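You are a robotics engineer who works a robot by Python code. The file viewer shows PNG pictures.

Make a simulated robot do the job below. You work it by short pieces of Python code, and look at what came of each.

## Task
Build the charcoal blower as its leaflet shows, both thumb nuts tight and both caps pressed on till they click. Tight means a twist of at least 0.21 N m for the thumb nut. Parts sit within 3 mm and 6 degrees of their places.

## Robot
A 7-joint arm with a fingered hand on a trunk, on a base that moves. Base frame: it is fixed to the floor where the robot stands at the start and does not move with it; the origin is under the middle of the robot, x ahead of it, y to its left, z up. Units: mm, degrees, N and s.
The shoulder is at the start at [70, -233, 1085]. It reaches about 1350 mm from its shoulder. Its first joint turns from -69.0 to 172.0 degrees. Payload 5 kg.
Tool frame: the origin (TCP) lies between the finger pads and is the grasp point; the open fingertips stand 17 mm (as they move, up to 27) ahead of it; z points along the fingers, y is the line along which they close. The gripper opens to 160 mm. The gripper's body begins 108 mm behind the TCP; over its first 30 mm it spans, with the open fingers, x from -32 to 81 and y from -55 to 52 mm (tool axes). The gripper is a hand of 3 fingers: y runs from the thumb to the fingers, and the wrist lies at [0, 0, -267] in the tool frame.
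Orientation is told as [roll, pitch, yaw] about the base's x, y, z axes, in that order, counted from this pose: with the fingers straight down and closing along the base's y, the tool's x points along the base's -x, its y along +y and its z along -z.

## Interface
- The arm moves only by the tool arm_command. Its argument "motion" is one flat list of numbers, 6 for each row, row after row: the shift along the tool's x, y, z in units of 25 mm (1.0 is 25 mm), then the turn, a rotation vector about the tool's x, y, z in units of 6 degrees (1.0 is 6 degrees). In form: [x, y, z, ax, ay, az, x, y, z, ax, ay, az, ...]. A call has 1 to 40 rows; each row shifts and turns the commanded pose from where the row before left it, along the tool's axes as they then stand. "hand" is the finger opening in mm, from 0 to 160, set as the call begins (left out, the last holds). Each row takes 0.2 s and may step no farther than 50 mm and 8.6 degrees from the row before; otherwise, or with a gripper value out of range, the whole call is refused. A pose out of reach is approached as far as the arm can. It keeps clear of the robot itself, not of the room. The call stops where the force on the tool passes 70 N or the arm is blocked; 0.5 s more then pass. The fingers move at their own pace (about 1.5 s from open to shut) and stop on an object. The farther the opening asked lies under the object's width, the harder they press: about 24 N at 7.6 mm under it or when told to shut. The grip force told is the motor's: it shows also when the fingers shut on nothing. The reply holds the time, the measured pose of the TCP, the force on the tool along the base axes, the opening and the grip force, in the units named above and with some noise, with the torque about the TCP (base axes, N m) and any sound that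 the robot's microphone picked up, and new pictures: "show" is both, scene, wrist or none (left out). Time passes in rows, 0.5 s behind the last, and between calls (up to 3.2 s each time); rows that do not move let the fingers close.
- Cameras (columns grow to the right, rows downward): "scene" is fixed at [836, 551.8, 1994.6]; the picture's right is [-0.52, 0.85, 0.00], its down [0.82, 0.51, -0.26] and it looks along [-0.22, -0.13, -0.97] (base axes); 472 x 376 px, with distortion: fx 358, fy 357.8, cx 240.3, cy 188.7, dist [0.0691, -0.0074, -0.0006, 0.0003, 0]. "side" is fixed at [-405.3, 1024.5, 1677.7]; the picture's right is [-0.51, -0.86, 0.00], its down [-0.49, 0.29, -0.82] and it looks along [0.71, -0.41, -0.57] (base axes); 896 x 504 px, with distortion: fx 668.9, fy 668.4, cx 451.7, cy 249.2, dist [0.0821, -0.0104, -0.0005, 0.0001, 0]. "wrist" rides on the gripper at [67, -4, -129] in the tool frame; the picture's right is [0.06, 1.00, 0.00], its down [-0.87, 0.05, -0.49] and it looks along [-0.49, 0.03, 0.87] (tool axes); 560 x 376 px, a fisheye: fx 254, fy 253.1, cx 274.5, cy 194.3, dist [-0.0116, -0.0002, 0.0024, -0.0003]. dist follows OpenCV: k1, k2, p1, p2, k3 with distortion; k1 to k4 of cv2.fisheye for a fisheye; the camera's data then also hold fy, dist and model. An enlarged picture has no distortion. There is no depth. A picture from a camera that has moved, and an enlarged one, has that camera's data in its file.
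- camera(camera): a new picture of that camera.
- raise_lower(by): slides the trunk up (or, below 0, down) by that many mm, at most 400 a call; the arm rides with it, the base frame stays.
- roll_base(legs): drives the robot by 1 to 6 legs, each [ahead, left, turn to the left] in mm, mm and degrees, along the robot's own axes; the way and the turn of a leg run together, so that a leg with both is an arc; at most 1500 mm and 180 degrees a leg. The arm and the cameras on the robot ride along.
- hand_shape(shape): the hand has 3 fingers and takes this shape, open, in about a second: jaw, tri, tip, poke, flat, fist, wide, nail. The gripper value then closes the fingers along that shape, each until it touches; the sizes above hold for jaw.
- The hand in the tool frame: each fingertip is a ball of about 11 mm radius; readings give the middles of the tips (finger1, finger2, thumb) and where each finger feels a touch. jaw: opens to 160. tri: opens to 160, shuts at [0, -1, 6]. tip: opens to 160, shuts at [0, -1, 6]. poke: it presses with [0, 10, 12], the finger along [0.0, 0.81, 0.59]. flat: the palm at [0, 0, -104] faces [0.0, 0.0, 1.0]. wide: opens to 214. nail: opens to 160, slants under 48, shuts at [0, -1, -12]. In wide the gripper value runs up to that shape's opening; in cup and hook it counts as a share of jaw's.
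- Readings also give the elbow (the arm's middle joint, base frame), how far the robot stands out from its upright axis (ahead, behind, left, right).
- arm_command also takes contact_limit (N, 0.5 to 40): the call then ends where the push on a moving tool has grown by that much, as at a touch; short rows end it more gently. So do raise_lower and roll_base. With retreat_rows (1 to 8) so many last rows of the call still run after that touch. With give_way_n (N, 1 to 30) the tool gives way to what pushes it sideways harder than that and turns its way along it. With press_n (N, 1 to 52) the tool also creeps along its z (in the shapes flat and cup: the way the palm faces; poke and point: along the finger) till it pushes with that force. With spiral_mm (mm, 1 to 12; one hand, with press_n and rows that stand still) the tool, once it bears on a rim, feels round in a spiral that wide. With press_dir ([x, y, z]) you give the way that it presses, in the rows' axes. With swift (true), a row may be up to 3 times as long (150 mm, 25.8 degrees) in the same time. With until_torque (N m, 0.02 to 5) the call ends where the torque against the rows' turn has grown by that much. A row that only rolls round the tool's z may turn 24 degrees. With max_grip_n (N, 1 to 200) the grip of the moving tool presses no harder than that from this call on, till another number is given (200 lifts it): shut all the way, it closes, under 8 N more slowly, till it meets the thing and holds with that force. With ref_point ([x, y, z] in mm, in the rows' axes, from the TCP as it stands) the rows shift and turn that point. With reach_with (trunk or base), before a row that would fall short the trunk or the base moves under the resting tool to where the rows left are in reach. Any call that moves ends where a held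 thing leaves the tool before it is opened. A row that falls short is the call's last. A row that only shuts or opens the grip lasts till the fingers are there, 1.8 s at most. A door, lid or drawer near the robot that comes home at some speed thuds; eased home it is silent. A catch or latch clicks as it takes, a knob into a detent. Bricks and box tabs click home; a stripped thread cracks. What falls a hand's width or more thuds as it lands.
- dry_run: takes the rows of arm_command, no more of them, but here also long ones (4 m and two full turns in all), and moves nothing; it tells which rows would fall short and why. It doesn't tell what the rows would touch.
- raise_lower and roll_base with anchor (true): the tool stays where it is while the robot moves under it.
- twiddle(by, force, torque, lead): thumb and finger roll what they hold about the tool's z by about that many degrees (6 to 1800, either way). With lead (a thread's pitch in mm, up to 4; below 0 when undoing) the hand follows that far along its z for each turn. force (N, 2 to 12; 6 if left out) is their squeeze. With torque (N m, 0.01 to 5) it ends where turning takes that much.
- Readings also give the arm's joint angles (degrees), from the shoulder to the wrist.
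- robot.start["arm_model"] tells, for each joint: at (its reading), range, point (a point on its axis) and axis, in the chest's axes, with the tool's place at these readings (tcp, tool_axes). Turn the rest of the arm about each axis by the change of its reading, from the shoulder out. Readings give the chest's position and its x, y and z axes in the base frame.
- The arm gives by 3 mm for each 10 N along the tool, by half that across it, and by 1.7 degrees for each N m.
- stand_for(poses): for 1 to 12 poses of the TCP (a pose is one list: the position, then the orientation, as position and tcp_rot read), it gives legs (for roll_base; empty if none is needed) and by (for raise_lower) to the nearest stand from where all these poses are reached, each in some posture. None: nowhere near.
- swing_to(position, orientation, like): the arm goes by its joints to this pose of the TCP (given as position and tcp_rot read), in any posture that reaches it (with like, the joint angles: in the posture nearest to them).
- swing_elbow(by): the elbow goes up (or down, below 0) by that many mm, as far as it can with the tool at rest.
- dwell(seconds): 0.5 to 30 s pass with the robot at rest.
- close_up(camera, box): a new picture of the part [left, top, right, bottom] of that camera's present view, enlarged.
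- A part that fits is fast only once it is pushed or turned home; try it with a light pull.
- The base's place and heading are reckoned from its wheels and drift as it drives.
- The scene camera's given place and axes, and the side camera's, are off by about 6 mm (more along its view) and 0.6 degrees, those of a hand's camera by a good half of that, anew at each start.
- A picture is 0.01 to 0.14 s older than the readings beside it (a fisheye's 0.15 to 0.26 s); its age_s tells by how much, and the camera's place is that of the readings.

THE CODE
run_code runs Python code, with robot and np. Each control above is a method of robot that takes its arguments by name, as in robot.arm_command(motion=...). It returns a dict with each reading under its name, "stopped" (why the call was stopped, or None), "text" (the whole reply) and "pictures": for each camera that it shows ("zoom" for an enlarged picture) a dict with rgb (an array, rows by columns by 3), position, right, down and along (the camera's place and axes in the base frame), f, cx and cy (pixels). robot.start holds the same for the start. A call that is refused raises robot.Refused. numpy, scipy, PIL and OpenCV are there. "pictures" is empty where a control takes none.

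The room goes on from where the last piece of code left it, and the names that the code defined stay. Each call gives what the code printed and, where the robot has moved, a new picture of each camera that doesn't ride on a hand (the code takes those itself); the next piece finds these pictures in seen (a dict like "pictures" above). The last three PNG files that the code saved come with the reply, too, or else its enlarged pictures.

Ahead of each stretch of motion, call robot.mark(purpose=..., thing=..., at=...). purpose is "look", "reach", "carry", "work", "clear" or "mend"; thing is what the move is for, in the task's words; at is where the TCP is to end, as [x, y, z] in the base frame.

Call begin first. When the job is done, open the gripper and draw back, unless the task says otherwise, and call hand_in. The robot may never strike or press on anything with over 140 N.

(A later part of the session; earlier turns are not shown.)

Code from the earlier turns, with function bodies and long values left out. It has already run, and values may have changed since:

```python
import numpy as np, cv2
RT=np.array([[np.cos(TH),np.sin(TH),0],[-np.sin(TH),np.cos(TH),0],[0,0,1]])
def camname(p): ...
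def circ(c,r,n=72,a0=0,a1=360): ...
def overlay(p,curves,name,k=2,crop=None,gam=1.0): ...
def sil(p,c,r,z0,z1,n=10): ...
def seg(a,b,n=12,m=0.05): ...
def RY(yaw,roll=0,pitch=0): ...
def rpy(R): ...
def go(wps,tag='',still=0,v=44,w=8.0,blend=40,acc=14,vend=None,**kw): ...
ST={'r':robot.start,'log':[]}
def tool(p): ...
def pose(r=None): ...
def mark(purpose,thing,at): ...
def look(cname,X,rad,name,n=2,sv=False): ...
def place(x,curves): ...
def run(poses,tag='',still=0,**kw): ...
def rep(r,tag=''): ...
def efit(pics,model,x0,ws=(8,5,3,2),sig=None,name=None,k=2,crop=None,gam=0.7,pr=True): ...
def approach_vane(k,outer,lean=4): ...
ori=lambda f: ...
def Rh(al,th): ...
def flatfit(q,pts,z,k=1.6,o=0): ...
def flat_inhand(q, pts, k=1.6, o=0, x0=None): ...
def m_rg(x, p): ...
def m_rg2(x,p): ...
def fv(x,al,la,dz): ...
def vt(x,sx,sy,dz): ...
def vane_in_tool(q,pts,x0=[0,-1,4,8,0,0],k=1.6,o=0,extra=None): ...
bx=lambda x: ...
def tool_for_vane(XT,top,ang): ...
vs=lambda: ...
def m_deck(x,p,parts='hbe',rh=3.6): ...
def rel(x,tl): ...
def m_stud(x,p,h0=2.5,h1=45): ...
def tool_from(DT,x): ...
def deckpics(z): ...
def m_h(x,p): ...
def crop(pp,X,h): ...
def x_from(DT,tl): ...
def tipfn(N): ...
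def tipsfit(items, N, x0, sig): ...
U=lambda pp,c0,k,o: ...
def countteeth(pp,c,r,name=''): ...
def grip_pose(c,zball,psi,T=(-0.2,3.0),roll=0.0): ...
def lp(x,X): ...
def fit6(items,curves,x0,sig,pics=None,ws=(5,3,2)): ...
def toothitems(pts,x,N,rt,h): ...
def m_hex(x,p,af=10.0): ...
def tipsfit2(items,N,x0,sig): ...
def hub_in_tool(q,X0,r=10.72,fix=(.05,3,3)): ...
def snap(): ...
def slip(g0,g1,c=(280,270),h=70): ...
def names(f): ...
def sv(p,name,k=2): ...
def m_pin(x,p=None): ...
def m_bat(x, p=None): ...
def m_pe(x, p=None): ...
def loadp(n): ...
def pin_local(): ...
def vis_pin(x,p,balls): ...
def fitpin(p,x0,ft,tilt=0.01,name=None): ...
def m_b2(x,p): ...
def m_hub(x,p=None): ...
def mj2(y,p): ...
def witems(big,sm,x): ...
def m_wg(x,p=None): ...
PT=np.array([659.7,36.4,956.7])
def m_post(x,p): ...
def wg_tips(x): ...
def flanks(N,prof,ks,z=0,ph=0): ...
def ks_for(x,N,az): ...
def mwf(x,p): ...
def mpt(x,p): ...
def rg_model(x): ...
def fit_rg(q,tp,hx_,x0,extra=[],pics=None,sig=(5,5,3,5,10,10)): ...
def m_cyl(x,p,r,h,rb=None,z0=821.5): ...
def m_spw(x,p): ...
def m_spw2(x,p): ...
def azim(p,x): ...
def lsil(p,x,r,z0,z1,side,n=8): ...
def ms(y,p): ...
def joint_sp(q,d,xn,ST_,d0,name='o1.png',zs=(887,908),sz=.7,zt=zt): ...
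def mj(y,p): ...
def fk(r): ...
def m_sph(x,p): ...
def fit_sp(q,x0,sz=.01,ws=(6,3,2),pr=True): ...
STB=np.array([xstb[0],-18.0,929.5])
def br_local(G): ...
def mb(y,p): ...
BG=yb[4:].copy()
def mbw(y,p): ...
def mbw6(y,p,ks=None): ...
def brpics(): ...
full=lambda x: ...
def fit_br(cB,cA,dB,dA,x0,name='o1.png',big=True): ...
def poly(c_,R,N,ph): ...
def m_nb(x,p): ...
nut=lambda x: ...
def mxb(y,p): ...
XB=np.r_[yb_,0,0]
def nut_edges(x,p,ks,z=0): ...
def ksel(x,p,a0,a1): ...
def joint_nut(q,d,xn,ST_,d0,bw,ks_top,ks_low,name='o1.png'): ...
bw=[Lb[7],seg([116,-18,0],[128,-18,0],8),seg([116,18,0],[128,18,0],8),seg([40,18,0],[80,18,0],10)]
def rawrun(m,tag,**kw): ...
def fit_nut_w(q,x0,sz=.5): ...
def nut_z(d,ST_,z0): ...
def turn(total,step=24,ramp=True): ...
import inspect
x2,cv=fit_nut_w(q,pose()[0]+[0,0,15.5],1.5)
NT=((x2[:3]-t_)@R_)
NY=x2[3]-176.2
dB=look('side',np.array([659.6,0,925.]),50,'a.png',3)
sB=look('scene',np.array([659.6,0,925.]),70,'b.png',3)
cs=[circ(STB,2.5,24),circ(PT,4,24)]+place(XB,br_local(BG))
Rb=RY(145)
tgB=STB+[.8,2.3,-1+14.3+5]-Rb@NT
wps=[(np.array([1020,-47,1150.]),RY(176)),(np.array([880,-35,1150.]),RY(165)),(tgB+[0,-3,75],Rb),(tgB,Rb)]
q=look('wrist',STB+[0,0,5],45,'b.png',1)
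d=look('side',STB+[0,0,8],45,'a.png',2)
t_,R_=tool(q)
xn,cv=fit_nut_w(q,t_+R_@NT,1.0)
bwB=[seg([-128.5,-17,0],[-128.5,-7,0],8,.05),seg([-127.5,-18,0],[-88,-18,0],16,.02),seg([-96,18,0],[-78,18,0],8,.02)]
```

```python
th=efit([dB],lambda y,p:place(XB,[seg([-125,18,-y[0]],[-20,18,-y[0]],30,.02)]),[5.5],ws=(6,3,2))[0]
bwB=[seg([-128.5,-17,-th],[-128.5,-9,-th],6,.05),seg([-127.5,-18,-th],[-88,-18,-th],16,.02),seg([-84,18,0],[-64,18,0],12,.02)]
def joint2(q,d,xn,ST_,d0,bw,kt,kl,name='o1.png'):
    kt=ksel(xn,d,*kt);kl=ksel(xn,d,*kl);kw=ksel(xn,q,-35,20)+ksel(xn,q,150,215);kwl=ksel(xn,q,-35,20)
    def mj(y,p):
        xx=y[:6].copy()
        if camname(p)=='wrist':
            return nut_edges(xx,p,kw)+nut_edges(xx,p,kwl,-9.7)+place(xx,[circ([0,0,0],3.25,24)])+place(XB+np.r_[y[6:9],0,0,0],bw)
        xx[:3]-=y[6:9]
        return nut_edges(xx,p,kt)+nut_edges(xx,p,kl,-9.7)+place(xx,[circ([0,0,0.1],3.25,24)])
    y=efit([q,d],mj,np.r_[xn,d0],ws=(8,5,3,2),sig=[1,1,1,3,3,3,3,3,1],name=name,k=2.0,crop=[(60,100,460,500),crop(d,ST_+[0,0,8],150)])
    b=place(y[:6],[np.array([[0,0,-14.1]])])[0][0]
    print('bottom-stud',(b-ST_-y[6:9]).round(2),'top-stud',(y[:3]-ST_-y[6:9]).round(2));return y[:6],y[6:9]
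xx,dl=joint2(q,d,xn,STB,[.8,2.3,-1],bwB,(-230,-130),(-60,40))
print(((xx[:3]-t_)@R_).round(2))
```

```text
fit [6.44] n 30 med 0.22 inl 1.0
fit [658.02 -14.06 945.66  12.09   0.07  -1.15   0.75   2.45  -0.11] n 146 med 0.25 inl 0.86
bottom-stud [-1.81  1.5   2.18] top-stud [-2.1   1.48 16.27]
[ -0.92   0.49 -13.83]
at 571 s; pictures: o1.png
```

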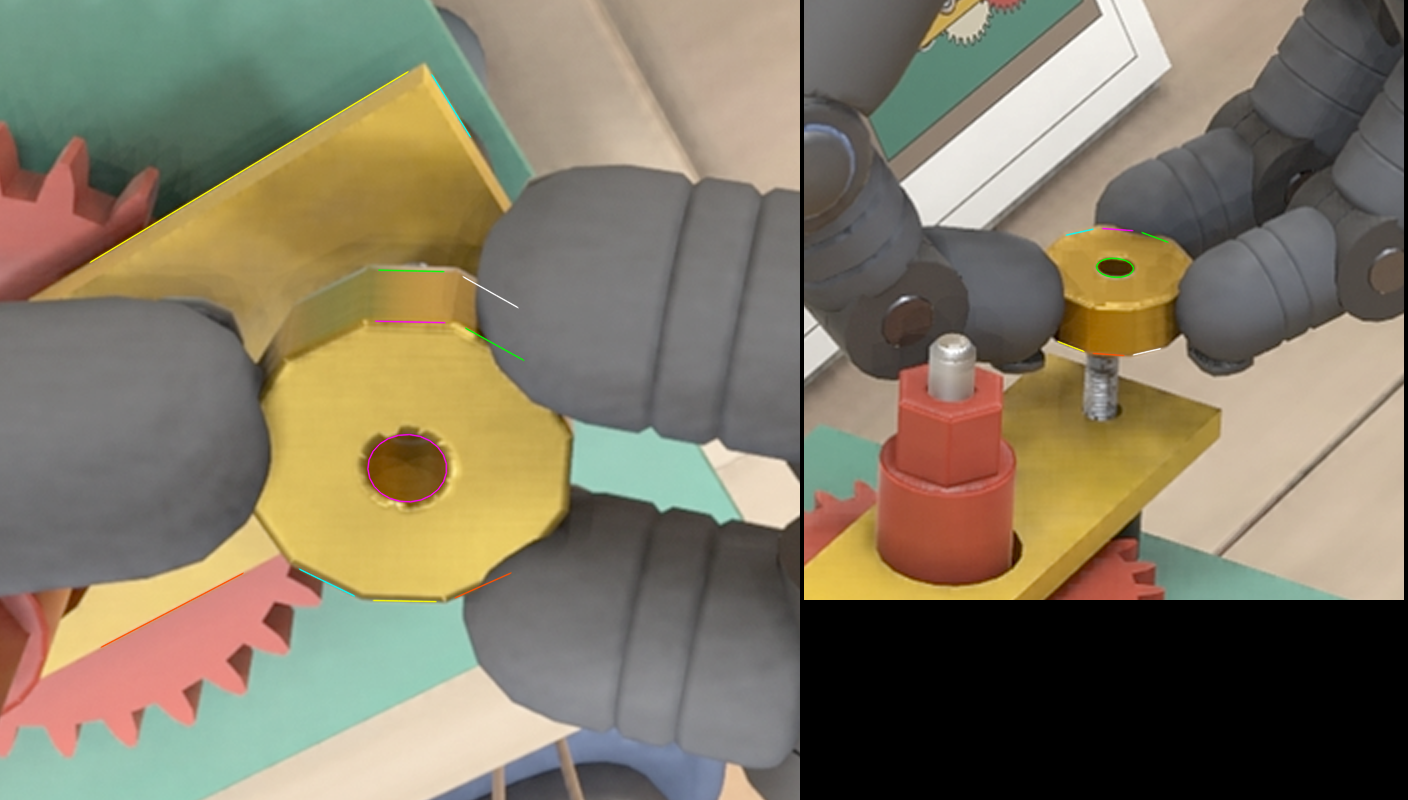

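```python
ST['cmd']=(t_,ST['cmd'][1]);p1=t_+[1.85,-1.5,0]
mark('carry','second thumb nut',p1-[0,0,12])
r=run([(p1,Rb)],'align',still=1)
r=run([(p1-[0,0,z_],Rb) for z_ in (1.5,3,4.5,6,8,10,11.5,13,14.5,16)],'lower',contact_limit=3)
d=look('side',STB+[0,0,8],45,'a.png',2);print(nut_z(d,STB,934))
```

```text
align t 571.6 p [660.9 -14.  931.8] rpy [  0.1   0.  144.8] F [-0.3 -0.6 -0.5] T [-0.02  0.02  0.02] w 14.2 g 6.1  ['touch: [[10.0, 9.5, -11.9], [-8.0, 10.9, -12.1], [-0.9, -12.6, -12.9]]']
lower t 574.1 p [661.5 -14.6 918.7] rpy [  0.1   0.  144.8] F [-0.3 -0.1 -0.4] T [ 0.01 -0.03 -0.05] w 14.1 g 7.6 STOP stopped in row 10: the force on the tool changed by as much as was asked; the commanded pose now lies on the row's line, as far along as the tool got ['touch: [[10.1, 8.5, -12.4], [-8.8, 10.4, -12.8], [-1.5, -12.0, -13.1]]']
933.111385758162
at 574 s; pictures: scene, side, 1563_zoom.png, 1564_zoom.png
```

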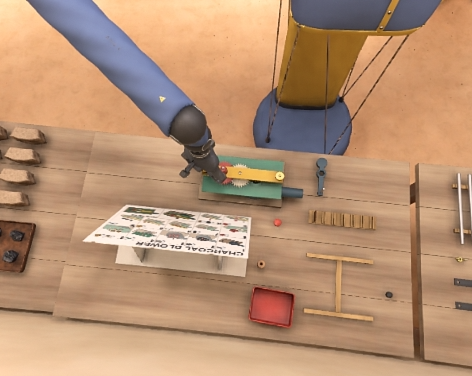

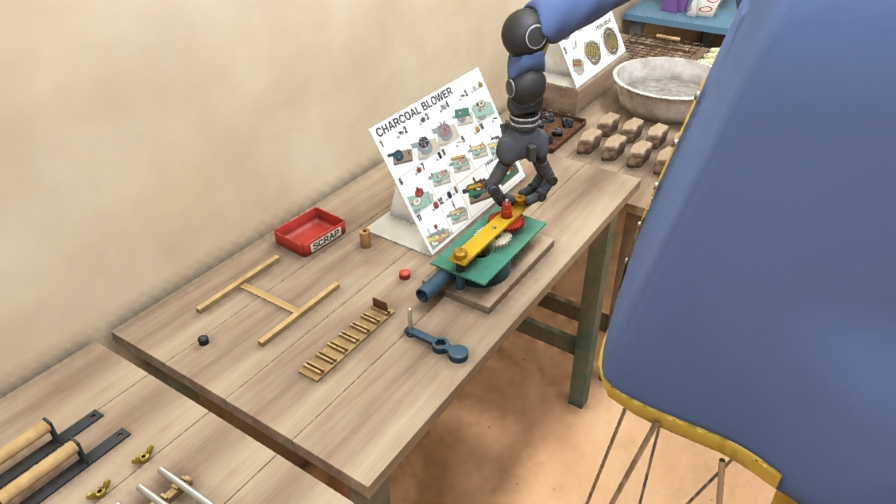

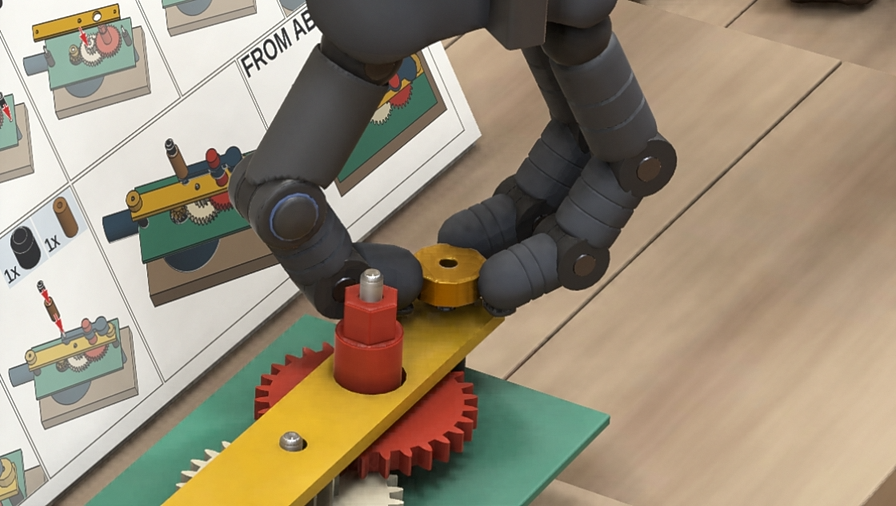

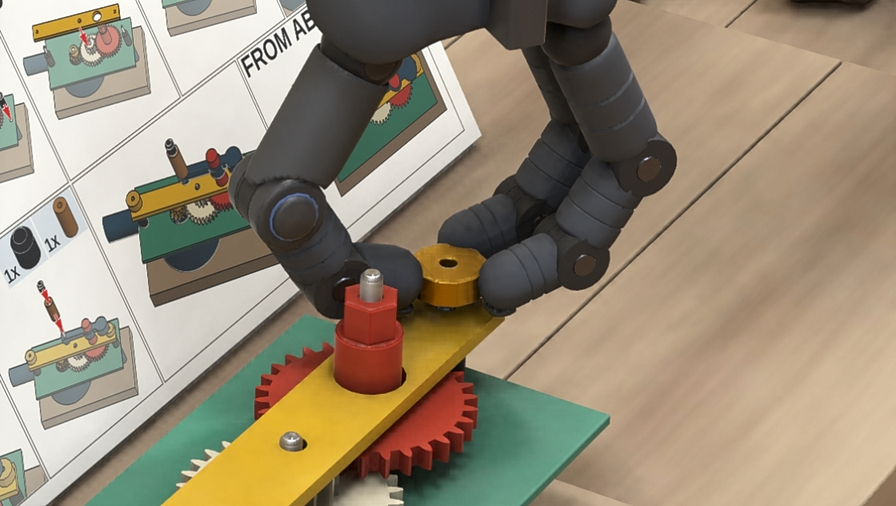

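```python
mark('work','second thumb nut',pose()[0]-[0,0,4])
m=turn(88);m=np.array(m,float).reshape(-1,6);m[:,2]=1.0/25/len(m)
r=rawrun(m.ravel(),'turn',max_grip_n=9,until_torque=0.1,ref_point=[0,.6,-12.])
d=look('side',STB+[0,0,8],45,'a.png',1);print(nut_z(d,STB,933))
q=look('wrist',STB+[0,25,5],60,'b.png',1)
```

```text
turn t 575.5 p [662.1 -16.1 917.3] rpy [ 0.   0.  56.7] F [-1.6 -0.   0.9] T [-0.    0.04  0.01] w 14.0 g 6.0  ['touch: [[9.9, 8.9, -11.6], [-8.9, 10.7, -11.9], [0.4, -12.2, -13.4]]']
932.7940594164406
at 576 s; pictures: scene, side, 1567_zoom.png, 1569_zoom.png
```

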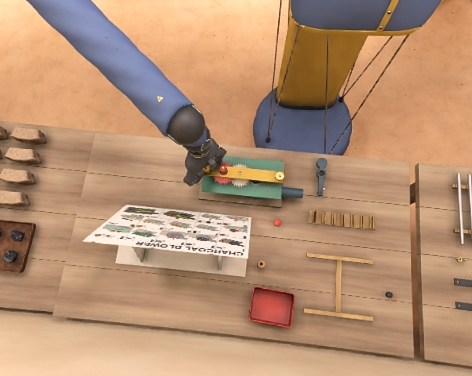

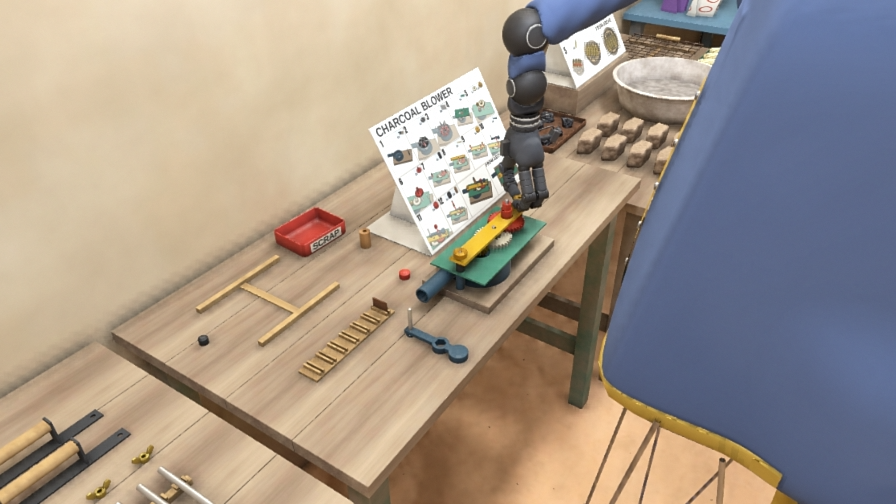

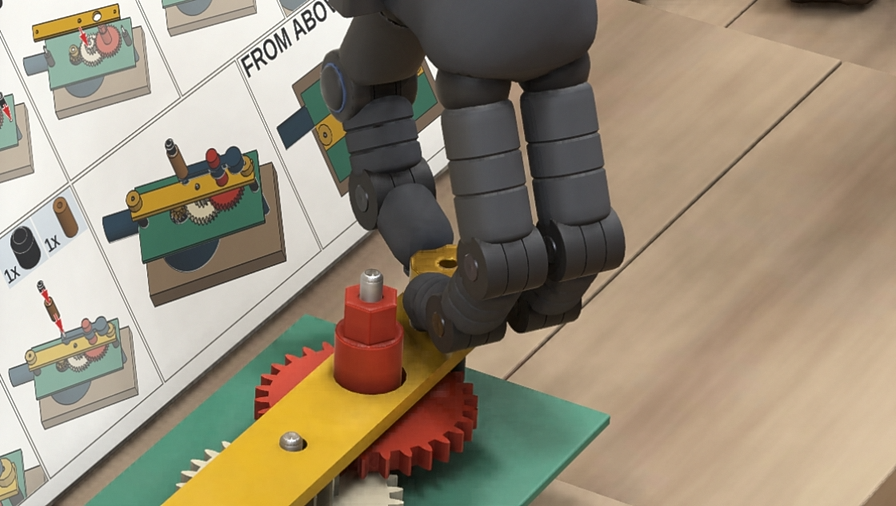

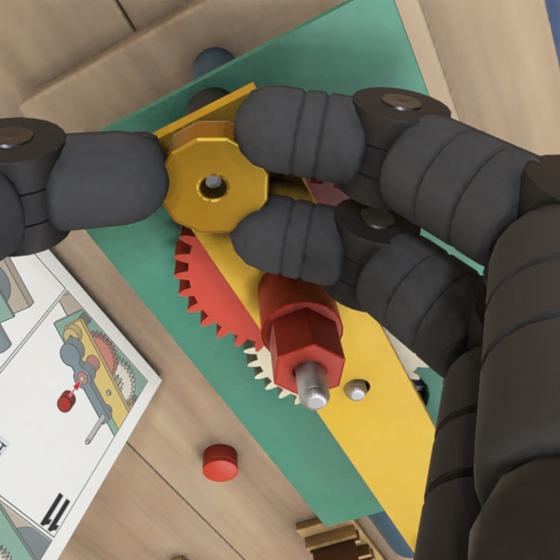

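```python
def stroke(back,fwd,dz,grip=10,tq=0.12):
    r=robot.arm_command(motion=[0.]*6+turn(-back),hand=25,ref_point=[0,.6,-12.],until_torque=0.15)
    ST['r']=r;ST['log'].append(r);F0=r['contact_force'][2]
    if r['stopped']: rep(r,'rewind');return r
    m=np.array(turn(fwd),float).reshape(-1,6);m[:,2]=dz/25/len(m)
    r=rawrun(np.r_[[0]*6,m.ravel()],'Fz0 %.1f psi %.0f'%(F0,rpy(pose(r)[1])[2]),hand=0,max_grip_n=grip,until_torque=tq,ref_point=[0,.6,-12.])
    return r
r=stroke(91,94,.3)
for i in range(3):
    if r['stopped']: break
    r=stroke(94,94,.3)
d=look('side',STB+[0,0,8],45,'a.png',1)
q=look('wrist',STB+[0,25,5],60,'b.png',1);print(nut_z(d,STB,932))
```

```text
Fz0 -0.1 psi 148 t 580.5 p [660.  -16.8 916.8] rpy [ 0.1  0.  53.5] F [-2.3 -1.6  2.7] T [ 0.01 -0.04  0.03] w 13.9 g 9.9  ['touch: [[8.8, 10.5, -11.5], [-10.2, 11.1, -11.8], [-0.3, -12.1, -13.1]]']
Fz0 -0.2 psi 148 t 585.7 p [661.  -15.8 916. ] rpy [ 0.   0.2 53.8] F [-3.5 -3.5  0. ] T [ 0.05 -0.05  0.04] w 14.3 g 9.9  ['touch: [[9.4, 9.9, -11.4], [-10.0, 9.8, -12.0], [1.0, -11.9, -13.6]]']
Fz0 -0.2 psi 148 t 591.1 p [661.3 -16.8 915.1] rpy [ 0.1 -0.1 53.7] F [-4.  -2.2  0.9] T [ 0.05 -0.07  0.03] w 14.9 g 10.3  ['touch: [[9.0, 10.3, -11.7], [-10.1, 10.2, -12.4], [0.9, -12.5, -13.8]]']
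Fz0 0.4 psi 148 t 597.4 p [662.  -16.3 913.7] rpy [ 0.3  0.2 53.7] F [-0.8 -1.5  0.9] T [0.03 0.01 0.04] w 11.3 g 8.8  ['touch: [[9.8, 9.9, -11.9], [-10.9, 9.8, -12.3], [1.0, -11.0, -12.5]]']
931.6333480324826
at 597 s; pictures: scene, side, 1579_zoom.png, 1581_zoom.png
```

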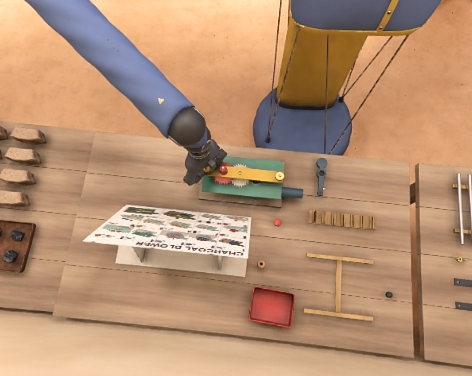

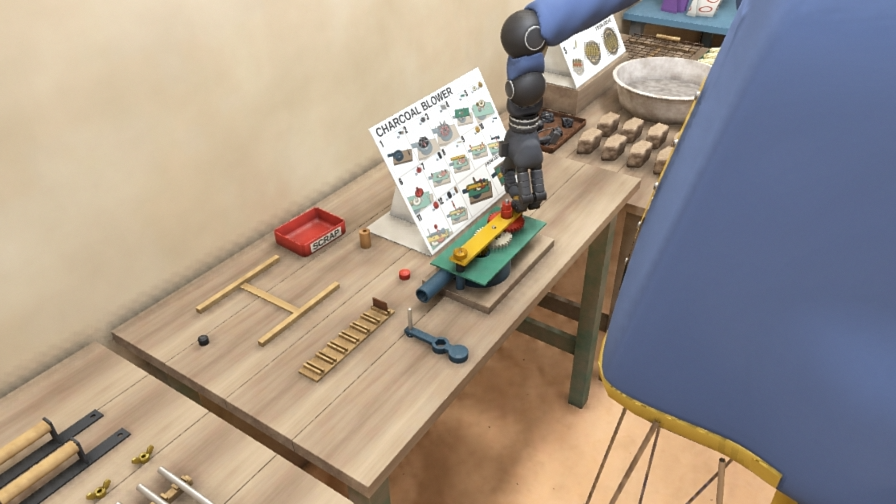

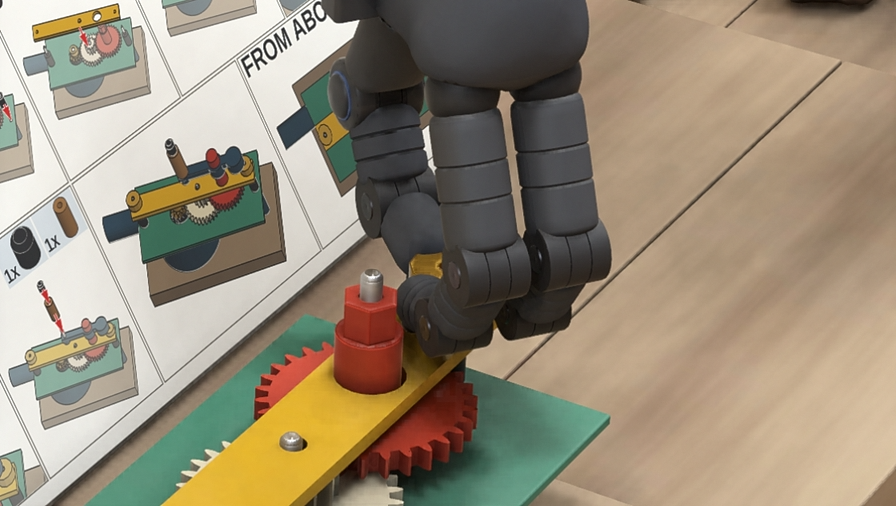

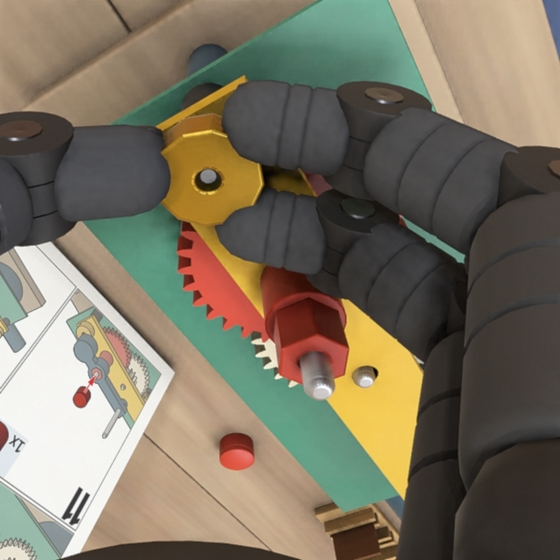

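```python
for r_ in ST['log'][-8:]:
    p_,R_=pose(r_);print(r_['t'],p_.round(1),rpy(R_).round(1),r_['grip_width'],r_['grasp_force'],(RT@r_['contact_force']).round(1),r_['fingertips'])
q=look('wrist',STB+[0,2,0],45,'b.png',1);t_,R_=tool(q);print(t_)
xn,cv=fit_nut_w(q,t_+R_@np.array([0,.5,-16]),1.5)
bwC=[seg([-128.5,-16,-th],[-128.5,14,-th],10,.05),seg([-128.5,-16,0],[-128.5,14,0],10,.05),seg([-92,-18,0],[-66,-18,0],12,.02),seg([-40,-18,0],[-10,-18,0],12,.02)]
y=efit([q],lambda y,p:place(XB+np.r_[y,0,0,0],bwC),[.8,2.4,-.5],sig=[3,3,1],ws=(8,5,3,2))
overlay(q,cv+place(XB+np.r_[y,0,0,0],bwC),'a.png',1.8)
```

```text
578.1 [662.1 -14.9 916.3] [  0.1  -0.1 148.1] 24.6 0.0 [ 0.2 -0.5 -0.1] [[14.9, 23.4, -11.7], [-15.2, 23.1, -11.0], [-0.3, -23.5, -12.7]]
580.5 [660.  -16.8 916.8] [ 0.1  0.  53.5] 13.9 9.9 [-2.3 -1.6  2.7] [[14.8, 14.9, -11.9], [-14.3, 16.6, -12.0], [-0.4, -21.6, -12.6]]
583.6 [661.7 -13.9 915.5] [  0.1  -0.2 148.1] 24.1 0.0 [-0.8 -0.6 -0.2] [[14.4, 22.5, -10.8], [-14.8, 22.6, -12.0], [-0.2, -24.7, -12.7]]
585.7 [661.  -15.8 916. ] [ 0.   0.2 53.8] 14.3 9.9 [-3.5 -3.5  0. ] [[14.5, 16.0, -11.7], [-15.2, 17.5, -12.7], [0.2, -20.9, -12.9]]
588.8 [660.2 -15.1 916.1] [  0.2  -0.1 147.9] 24.5 0.0 [ 1.   0.4 -0.2] [[14.9, 22.9, -12.3], [-14.6, 22.5, -11.1], [0.0, -24.0, -12.7]]
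591.1 [661.3 -16.8 915.1] [ 0.1 -0.1 53.7] 14.9 10.3 [-4.  -2.2  0.9] [[14.8, 15.2, -11.9], [-14.9, 17.2, -11.8], [0.7, -21.8, -14.0]]
595.3 [662.2 -15.3 914.4] [  0.3  -0.2 147.6] 24.4 0.1 [0.  0.1 0.4] [[15.2, 22.9, -12.4], [-15.0, 23.0, -11.2], [0.3, -25.9, -13.3]]
597.4 [662.  -16.3 913.7] [ 0.3  0.2 53.7] 11.3 8.8 [-0.8 -1.5  0.9] [[14.8, 14.3, -12.2], [-15.0, 14.8, -12.8], [0.0, -18.5, -13.2]]
[661.60960683 -17.24943297 914.64113444]
nut [659.94 -17.31 933.25  22.96] res 0.65 tool [  1.12   1.35 -18.6 ]
fit [ 2.    1.2  -0.49] n 32 med 0.56 inl 0.88
at 597 s; pictures: a.png
```

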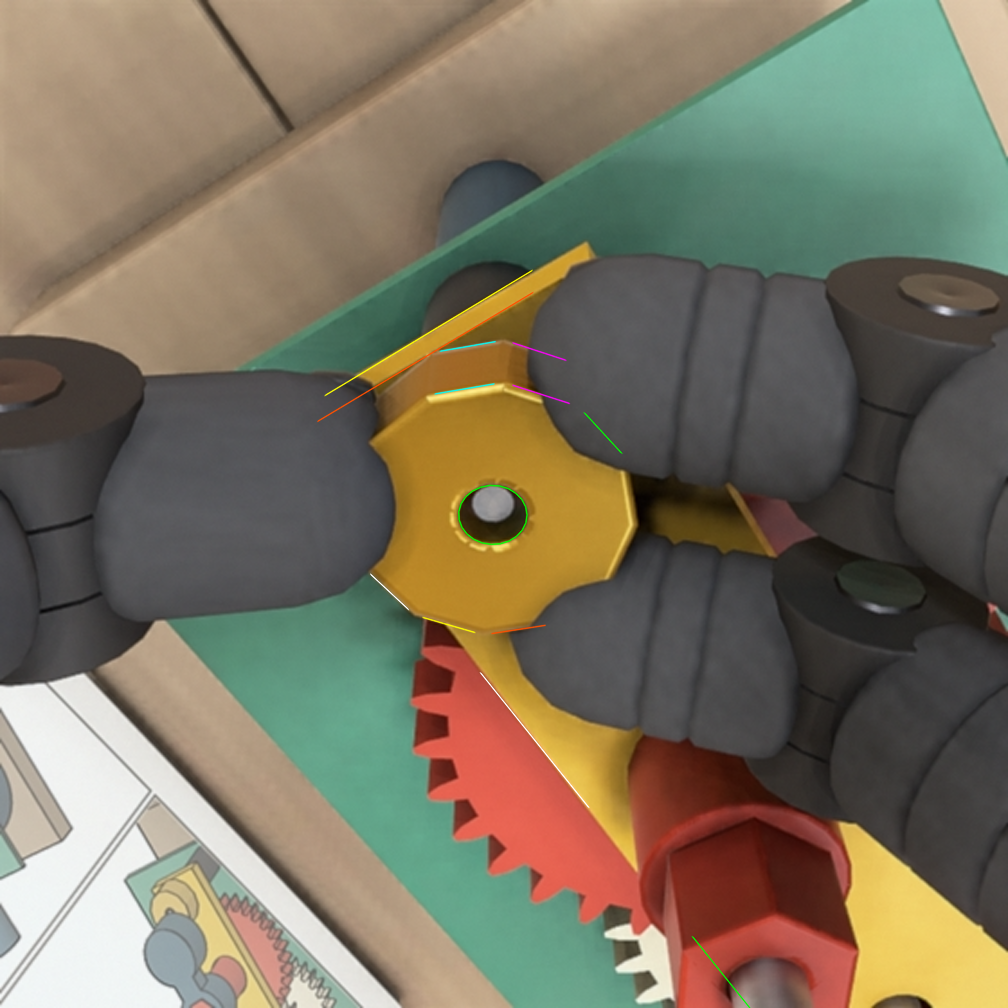

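```python
def stroke(back,fwd,sh=(0,0,0),grip=10,tq=0.1,chk=False):
    r=robot.arm_command(motion=[sh[0]/25,sh[1]/25,sh[2]/25,0,0,0]+turn(-back),hand=25,ref_point=[0,.6,-12.],until_torque=0.15)
    ST['r']=r;ST['log'].append(r);F0=r['contact_force'][2];p0=pose(r)[0]
    if r['stopped']: rep(r,'rewind');return r
    z_=nut_z(look('side',STB+[0,0,8],45,'a.png',1),STB,chk) if chk else 0
    r=rawrun(np.r_[[0]*6,turn(fwd)],'nutz %.2f Fz0 %.1f psi %.0f'%(z_,F0,rpy(pose(r)[1])[2]),hand=0,max_grip_n=grip,until_torque=tq,ref_point=[0,.6,-12.])
    return r
zz=931.7
r=stroke(94,94,(.6,0,-.4),chk=zz)
for i in range(5):
    if r['stopped']: break
    zz-=.26;r=stroke(94,94,chk=zz if i==4 else False)
```

```text
nutz 931.76 Fz0 -0.7 psi 148 t 602.3 p [661.6 -16.1 914.5] rpy [ 0.1 -0.3 53.4] F [ 0.8 -3.9  0.5] T [ 0.08 -0.    0.03] w 14.9 g 9.7  ['touch: [[9.0, 11.1, -12.1], [-10.4, 10.7, -12.2], [0.1, -12.7, -13.7]]']
nutz 0.00 Fz0 0.3 psi 148 t 606.8 p [660.7 -16.  914.1] rpy [ 0.2  0.1 53.5] F [-2.7 -0.8 -0.2] T [ 0.02 -0.04  0.03] w 15.2 g 9.9  ['touch: [[7.5, 11.1, -12.1], [-11.1, 9.0, -12.2], [1.4, -13.1, -12.4]]']
nutz 0.00 Fz0 -0.5 psi 148 t 611.3 p [661.1 -16.6 914.1] rpy [ 0.2 -0.1 53.6] F [-0.3 -0.1 -0.4] T [-0.01  0.    0.03] w 15.1 g 9.5  ['touch: [[7.6, 12.2, -12.8], [-10.6, 11.1, -11.5], [1.8, -12.7, -12.6]]']
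nutz 0.00 Fz0 -0.6 psi 148 t 615.9 p [660.8 -16.4 914.7] rpy [-0.1  0.3 53.7] F [-0.8 -1.3  0.8] T [0.04 0.   0.05] w 11.3 g 6.9  ['touch: [[10.2, 9.1, -11.6], [-10.6, 9.5, -12.0], [1.5, -12.6, -13.1]]']
nutz 0.00 Fz0 -0.6 psi 148 t 620.7 p [662.  -16.6 914.4] rpy [-0.   0.1 53.7] F [-2.8 -2.2  0.1] T [ 0.02 -0.02  0.02] w 14.6 g 9.9  ['touch: [[8.6, 10.5, -12.0], [-9.9, 9.9, -12.5], [0.9, -12.3, -13.8]]']
nutz 930.29 Fz0 -0.3 psi 148 t 625.7 p [661.2 -15.5 914.8] rpy [ 0.2  0.2 53.8] F [-1.1 -0.5  0.3] T [-0.   -0.01  0.05] w 10.4 g 6.8  ['touch: [[9.6, 9.4, -11.5], [-10.1, 8.9, -11.9], [1.7, -12.2, -13.7]]']
at 626 s; pictures: scene, side, 1586_zoom.png, 1597_zoom.png
```

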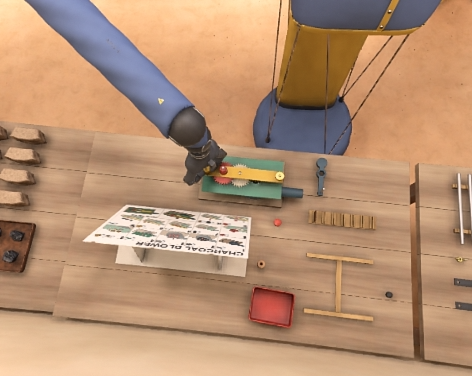

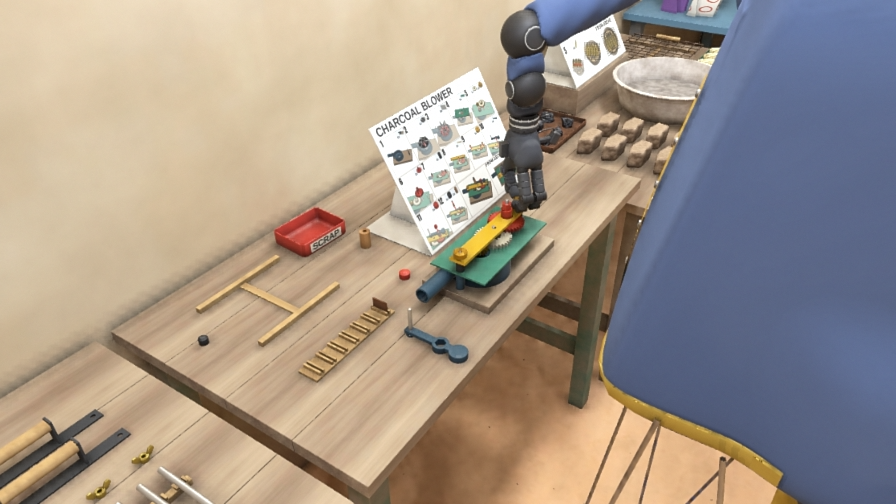

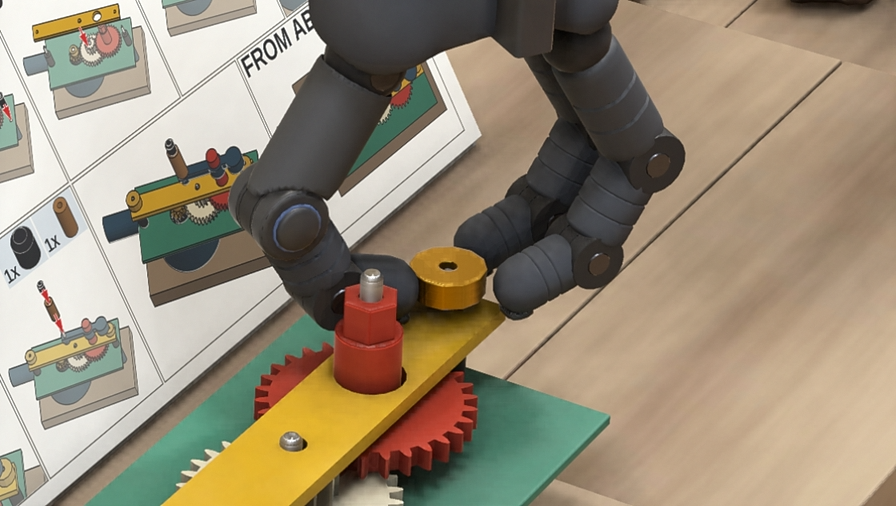

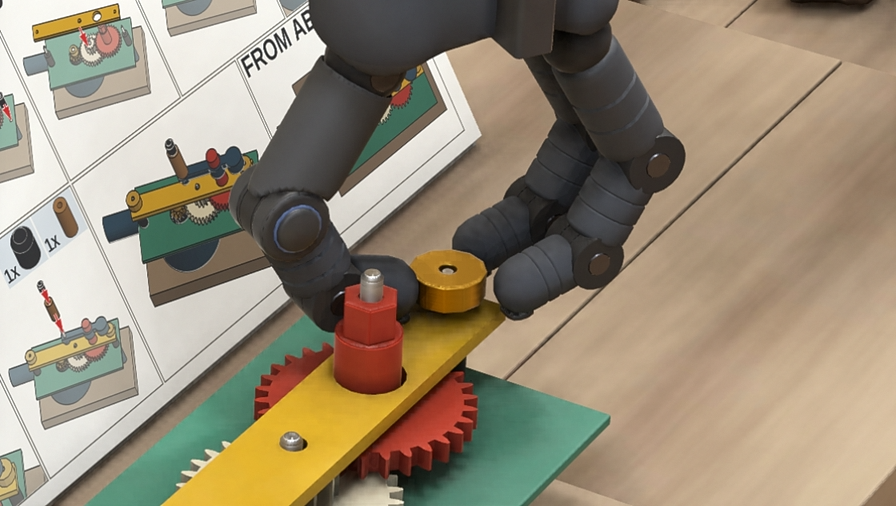

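```python
zz=930.05
for i in range(3):
    r=stroke(94,94,grip=12,chk=zz if i==2 else False);zz-=.26
    if r['stopped']: break
```

```text
nutz 0.00 Fz0 0.4 psi 148 t 630.6 p [661.7 -15.8 914. ] rpy [ 0.2  0.1 53.7] F [-1.3 -1.   0.1] T [ 0.04 -0.02  0.05] w 11.9 g 8.3  ['touch: [[11.0, 9.4, -13.0], [-10.9, 8.6, -13.0], [0.2, -10.6, -13.2]]']
nutz 0.00 Fz0 0.0 psi 148 t 635.4 p [662.3 -15.4 915.4] rpy [ 0.2  0.  53.7] F [ 1.8 -2.7  0.2] T [0.02 0.01 0.  ] w 9.5 g 12.1  ['touch: [[11.4, 9.4, -13.7], [-11.5, 8.2, -12.8], [1.0, -11.2, -14.5]]']
nutz 929.75 Fz0 0.0 psi 148 t 640.3 p [660.7 -16.9 914.5] rpy [ 0.2  0.  53.7] F [ 0.3 -0.9  0.2] T [-0.   -0.01  0.01] w 13.6 g 12.0  ['touch: [[8.6, 10.3, -11.9], [-10.0, 9.8, -11.6], [0.7, -11.5, -13.5]]']
at 640 s; pictures: scene, side, 1605_zoom.png
```

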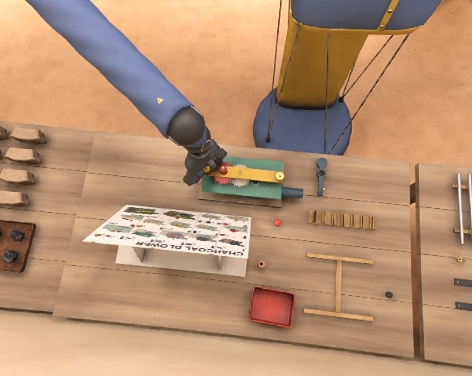

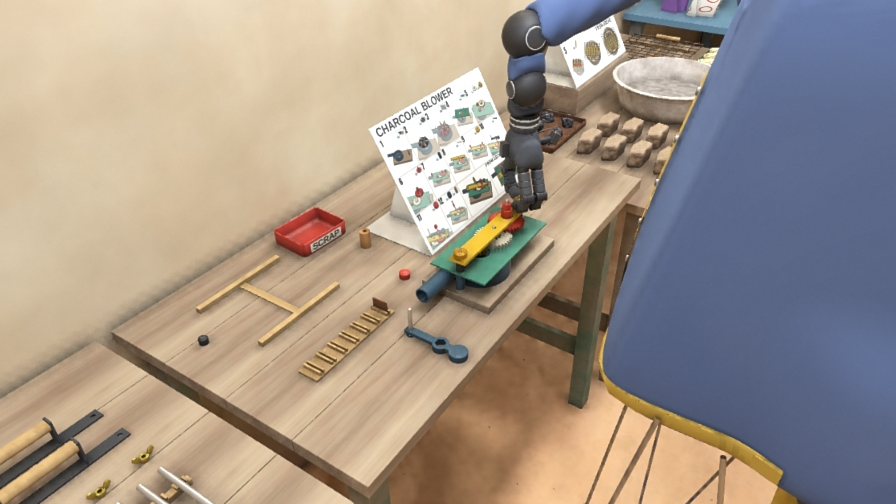

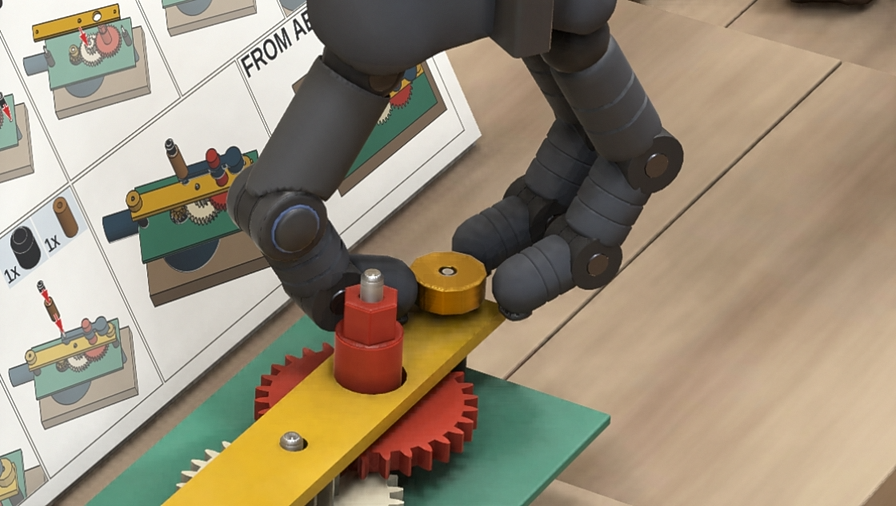

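```python
r=stroke(94,94,grip=12)
def firm(back,n=15,step=6,tq=0.24):
    r=robot.arm_command(motion=[0.]*6+turn(-back),hand=25,ref_point=[0,.6,-12.],until_torque=0.15);ST['r']=r;ST['log'].append(r)
    if r['stopped']: rep(r,'rewind');return r
    z_=nut_z(look('side',STB+[0,0,8],45,'a.png',1),STB,929)
    return rawrun([0]*12+[0,0,0,0,0,step/6]*n,'nutz %.2f psi %.0f'%(z_,rpy(pose(r)[1])[2]),hand=0,max_grip_n=200,until_torque=tq,ref_point=[0,.6,-12.])
if not r['stopped']: r=firm(94)
```

```text
nutz 0.00 Fz0 0.1 psi 148 t 645.5 p [661.  -16.8 914.5] rpy [ 0.2 -0.1 53.8] F [-1.6  0.2  0.7] T [0.01 0.   0.07] w 6.9 g 11.7  ['touch: [[11.3, 7.3, -11.8], [-12.8, 8.7, -11.9], [0.7, -12.1, -14.4]]']
nutz 929.37 psi 148 t 652.5 p [660.4 -16.2 914.1] rpy [ 0.4  0.  57.9] F [-1.7 -2.4  0.8] T [0.04 0.02 0.03] w 12.0 g 22.1  ['touch: [[8.8, 9.0, -12.0], [-10.1, 9.6, -11.9], [0.9, -11.6, -13.3]]']
at 652 s; pictures: scene, side, 1611_zoom.png
```

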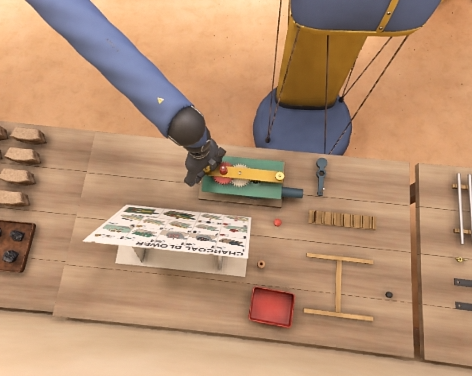

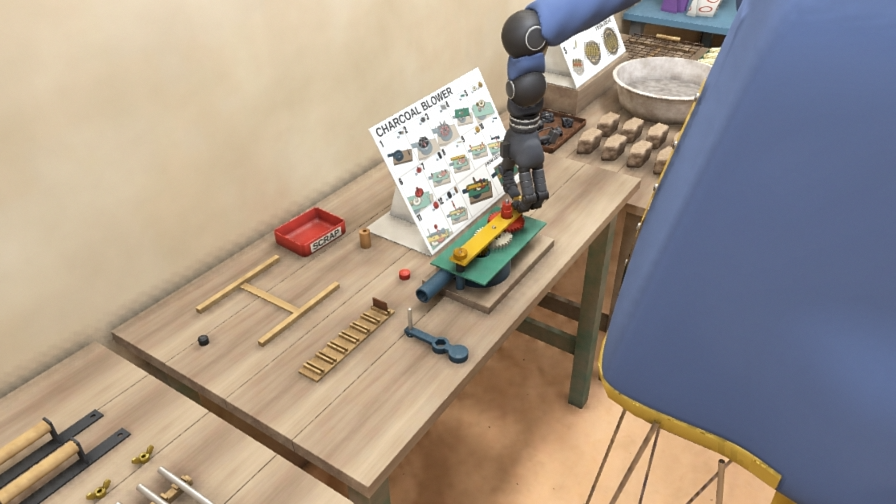

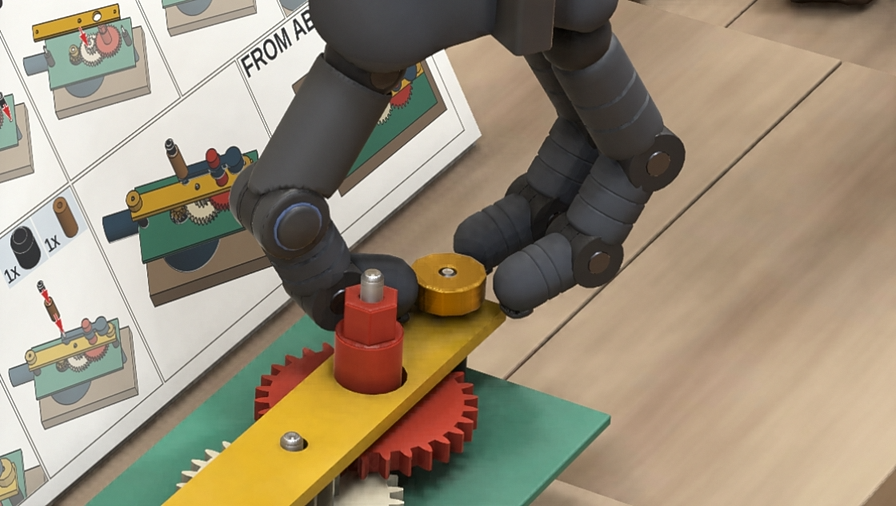

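```python
r=firm(90)
print(r['text'])
```

```text
nutz 928.90 psi 148 t 660.1 p [661.5 -15.9 914.1] rpy [ 0.3  0.1 57.9] F [-3.   0.4 -0.1] T [ 0.05 -0.04  0.24] w 12.0 g 23.6  ['touch: [[8.5, 8.3, -11.2], [-10.6, 9.9, -12.2], [0.6, -12.4, -13.0]]']
t: 660.1
position: [602.2, 266.8, 914.1]
tcp_rot: [0.3, 0.1, 83.2]
contact_force: [-2.9, -1.0, -0.1]
torque: [0.06, -0.01, 0.24]
grip_width: 12.0
grasp_force: 23.6
shape: nail
fingertips: [[15.3, 14.0, -11.8], [-14.7, 16.1, -11.7], [0.2, -20.7, -13.8]]
touch: [[8.5, 8.3, -11.2], [-10.6, 9.9, -12.2], [0.6, -12.4, -13.0]]
joint angles: [100.5, 68.7, -121.9, 125.2, -69.7, -9.5, -1.2]
elbow: [544.8, -122.5, 1430.7]
joints allow a turn about the tool's z of: [170.0, -170.0]
trunk travel left (down, up): [-799.0, 141.0]
robot x, y, heading: [-74.7, 387.3, 28.2]
stands out: [626.0, 280.0, 280.0, 846.0]
chest position: [-70.5, 384.7, 1407.1]
chest axes: [[0.8812, 0.4728, -0.0029], [-0.4728, 0.8812, 0.0055], [0.0052, -0.0034, 1.0]]
at 660 s; pictures: scene, side, 1615_zoom.png
```

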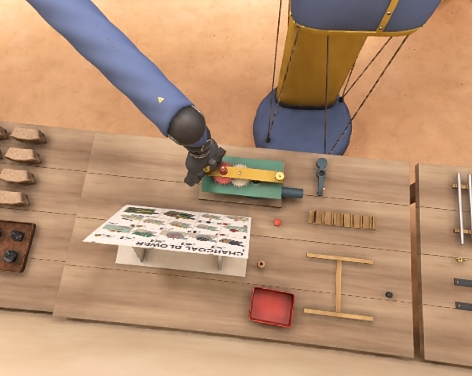

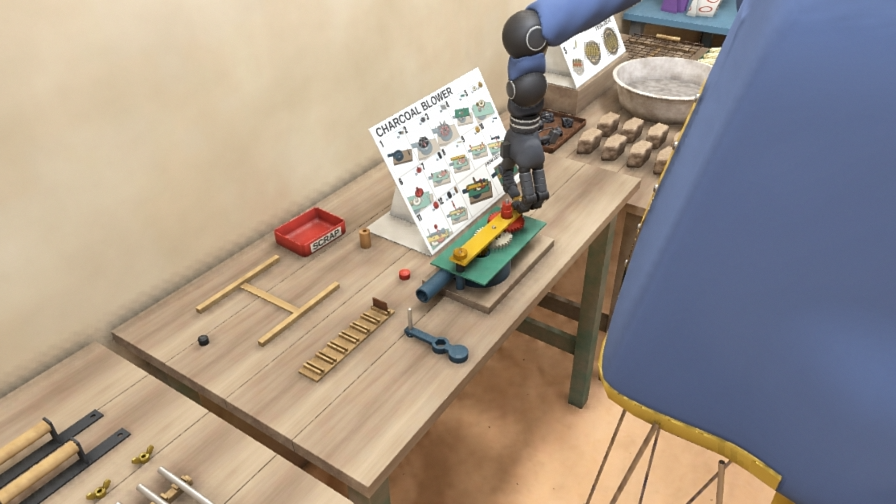

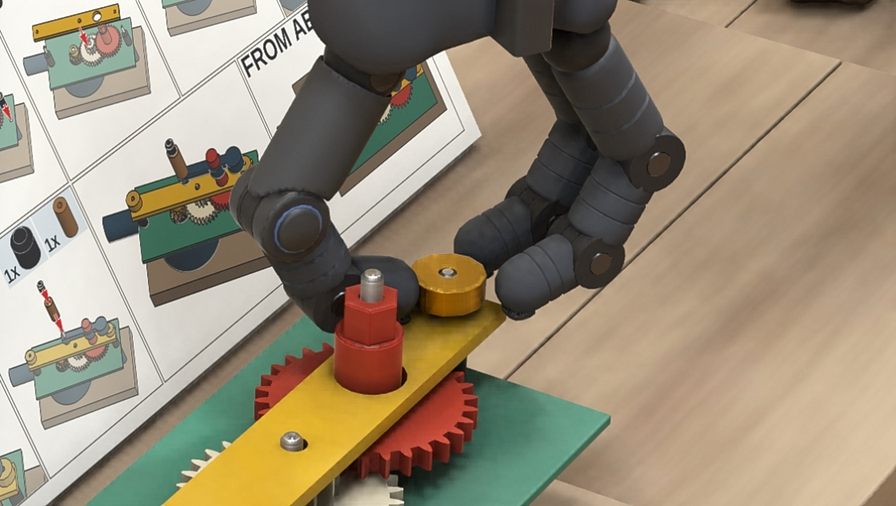

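```python
r=rawrun([0,0,0,0,0,1.4/6]*3+[0]*18,'hold',until_torque=0.12,ref_point=[0,.6,-12.])
print(r['text'])
```

```text
hold t 661.3 p [661.4 -16.  914.1] rpy [ 0.1  0.4 54.1] F [-2.7  1.  -0.9] T [ 0.   -0.01  0.27] w 12.0 g 24.0  ['mean force: [-2.94, -0.66, 0.54]', 'touch: [[9.6, 9.5, -12.6], [-10.7, 9.8, -11.9], [1.6, -13.2, -14.4]]']
t: 661.3
position: [602.1, 266.7, 914.1]
tcp_rot: [0.1, 0.4, 79.4]
contact_force: [-2.9, -0.3, -0.9]
mean force: [-2.94, -0.66, 0.54]
torque: [0.01, -0.01, 0.27]
grip_width: 12.0
grasp_force: 24.0
shape: nail
fingertips: [[15.3, 14.0, -11.8], [-14.7, 16.1, -11.7], [0.2, -20.7, -13.8]]
touch: [[9.6, 9.5, -12.6], [-10.7, 9.8, -11.9], [1.6, -13.2, -14.4]]
joint angles: [100.2, 68.5, -121.6, 125.1, -70.1, -9.6, 2.9]
elbow: [547.7, -123.0, 1431.2]
joints allow a turn about the tool's z of: [170.0, -170.0]
trunk travel left (down, up): [-799.0, 141.0]
robot x, y, heading: [-74.7, 387.3, 28.2]
stands out: [627.0, 280.0, 280.0, 845.0]
chest position: [-70.5, 384.9, 1407.1]
chest axes: [[0.8812, 0.4728, -0.003], [-0.4728, 0.8812, 0.0054], [0.0052, -0.0033, 1.0]]
at 661 s; pictures: scene, side
```

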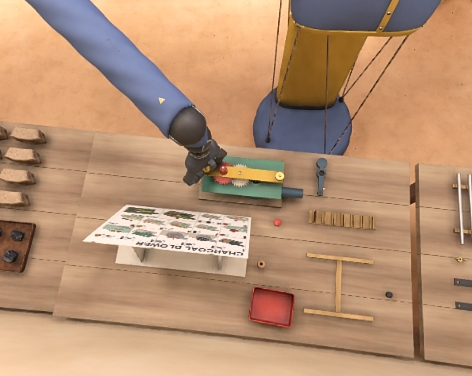

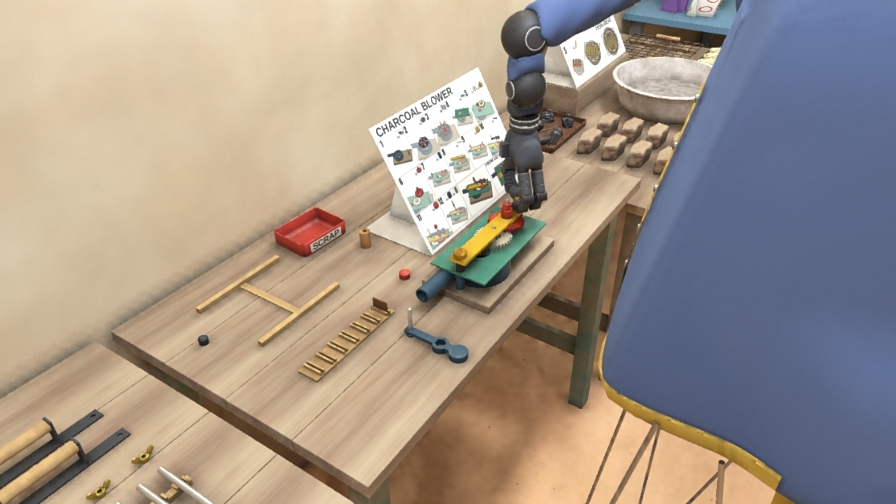

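```python
T=[]
for i in range(8):
    c_=robot.camera(camera='scene')
    T.append(c_.get('torque'))
print(T, c_.keys())
print([r_['torque'][2] for r_ in ST['log'] if r_['grip_width']>20 and r_['t']>570])
```

```text
[None, None, None, None, None, None, None, None] dict_keys(['stopped', 'text', 'taken', 'pictures'])
[0.01, 0.01, -0.02, -0.03, 0.01, 0.0, 0.01, -0.03, -0.01, -0.02, -0.03, 0.0, 0.01, 0.0, -0.01, -0.04]
at 661 s; pictures: none, as the robot has not moved
```

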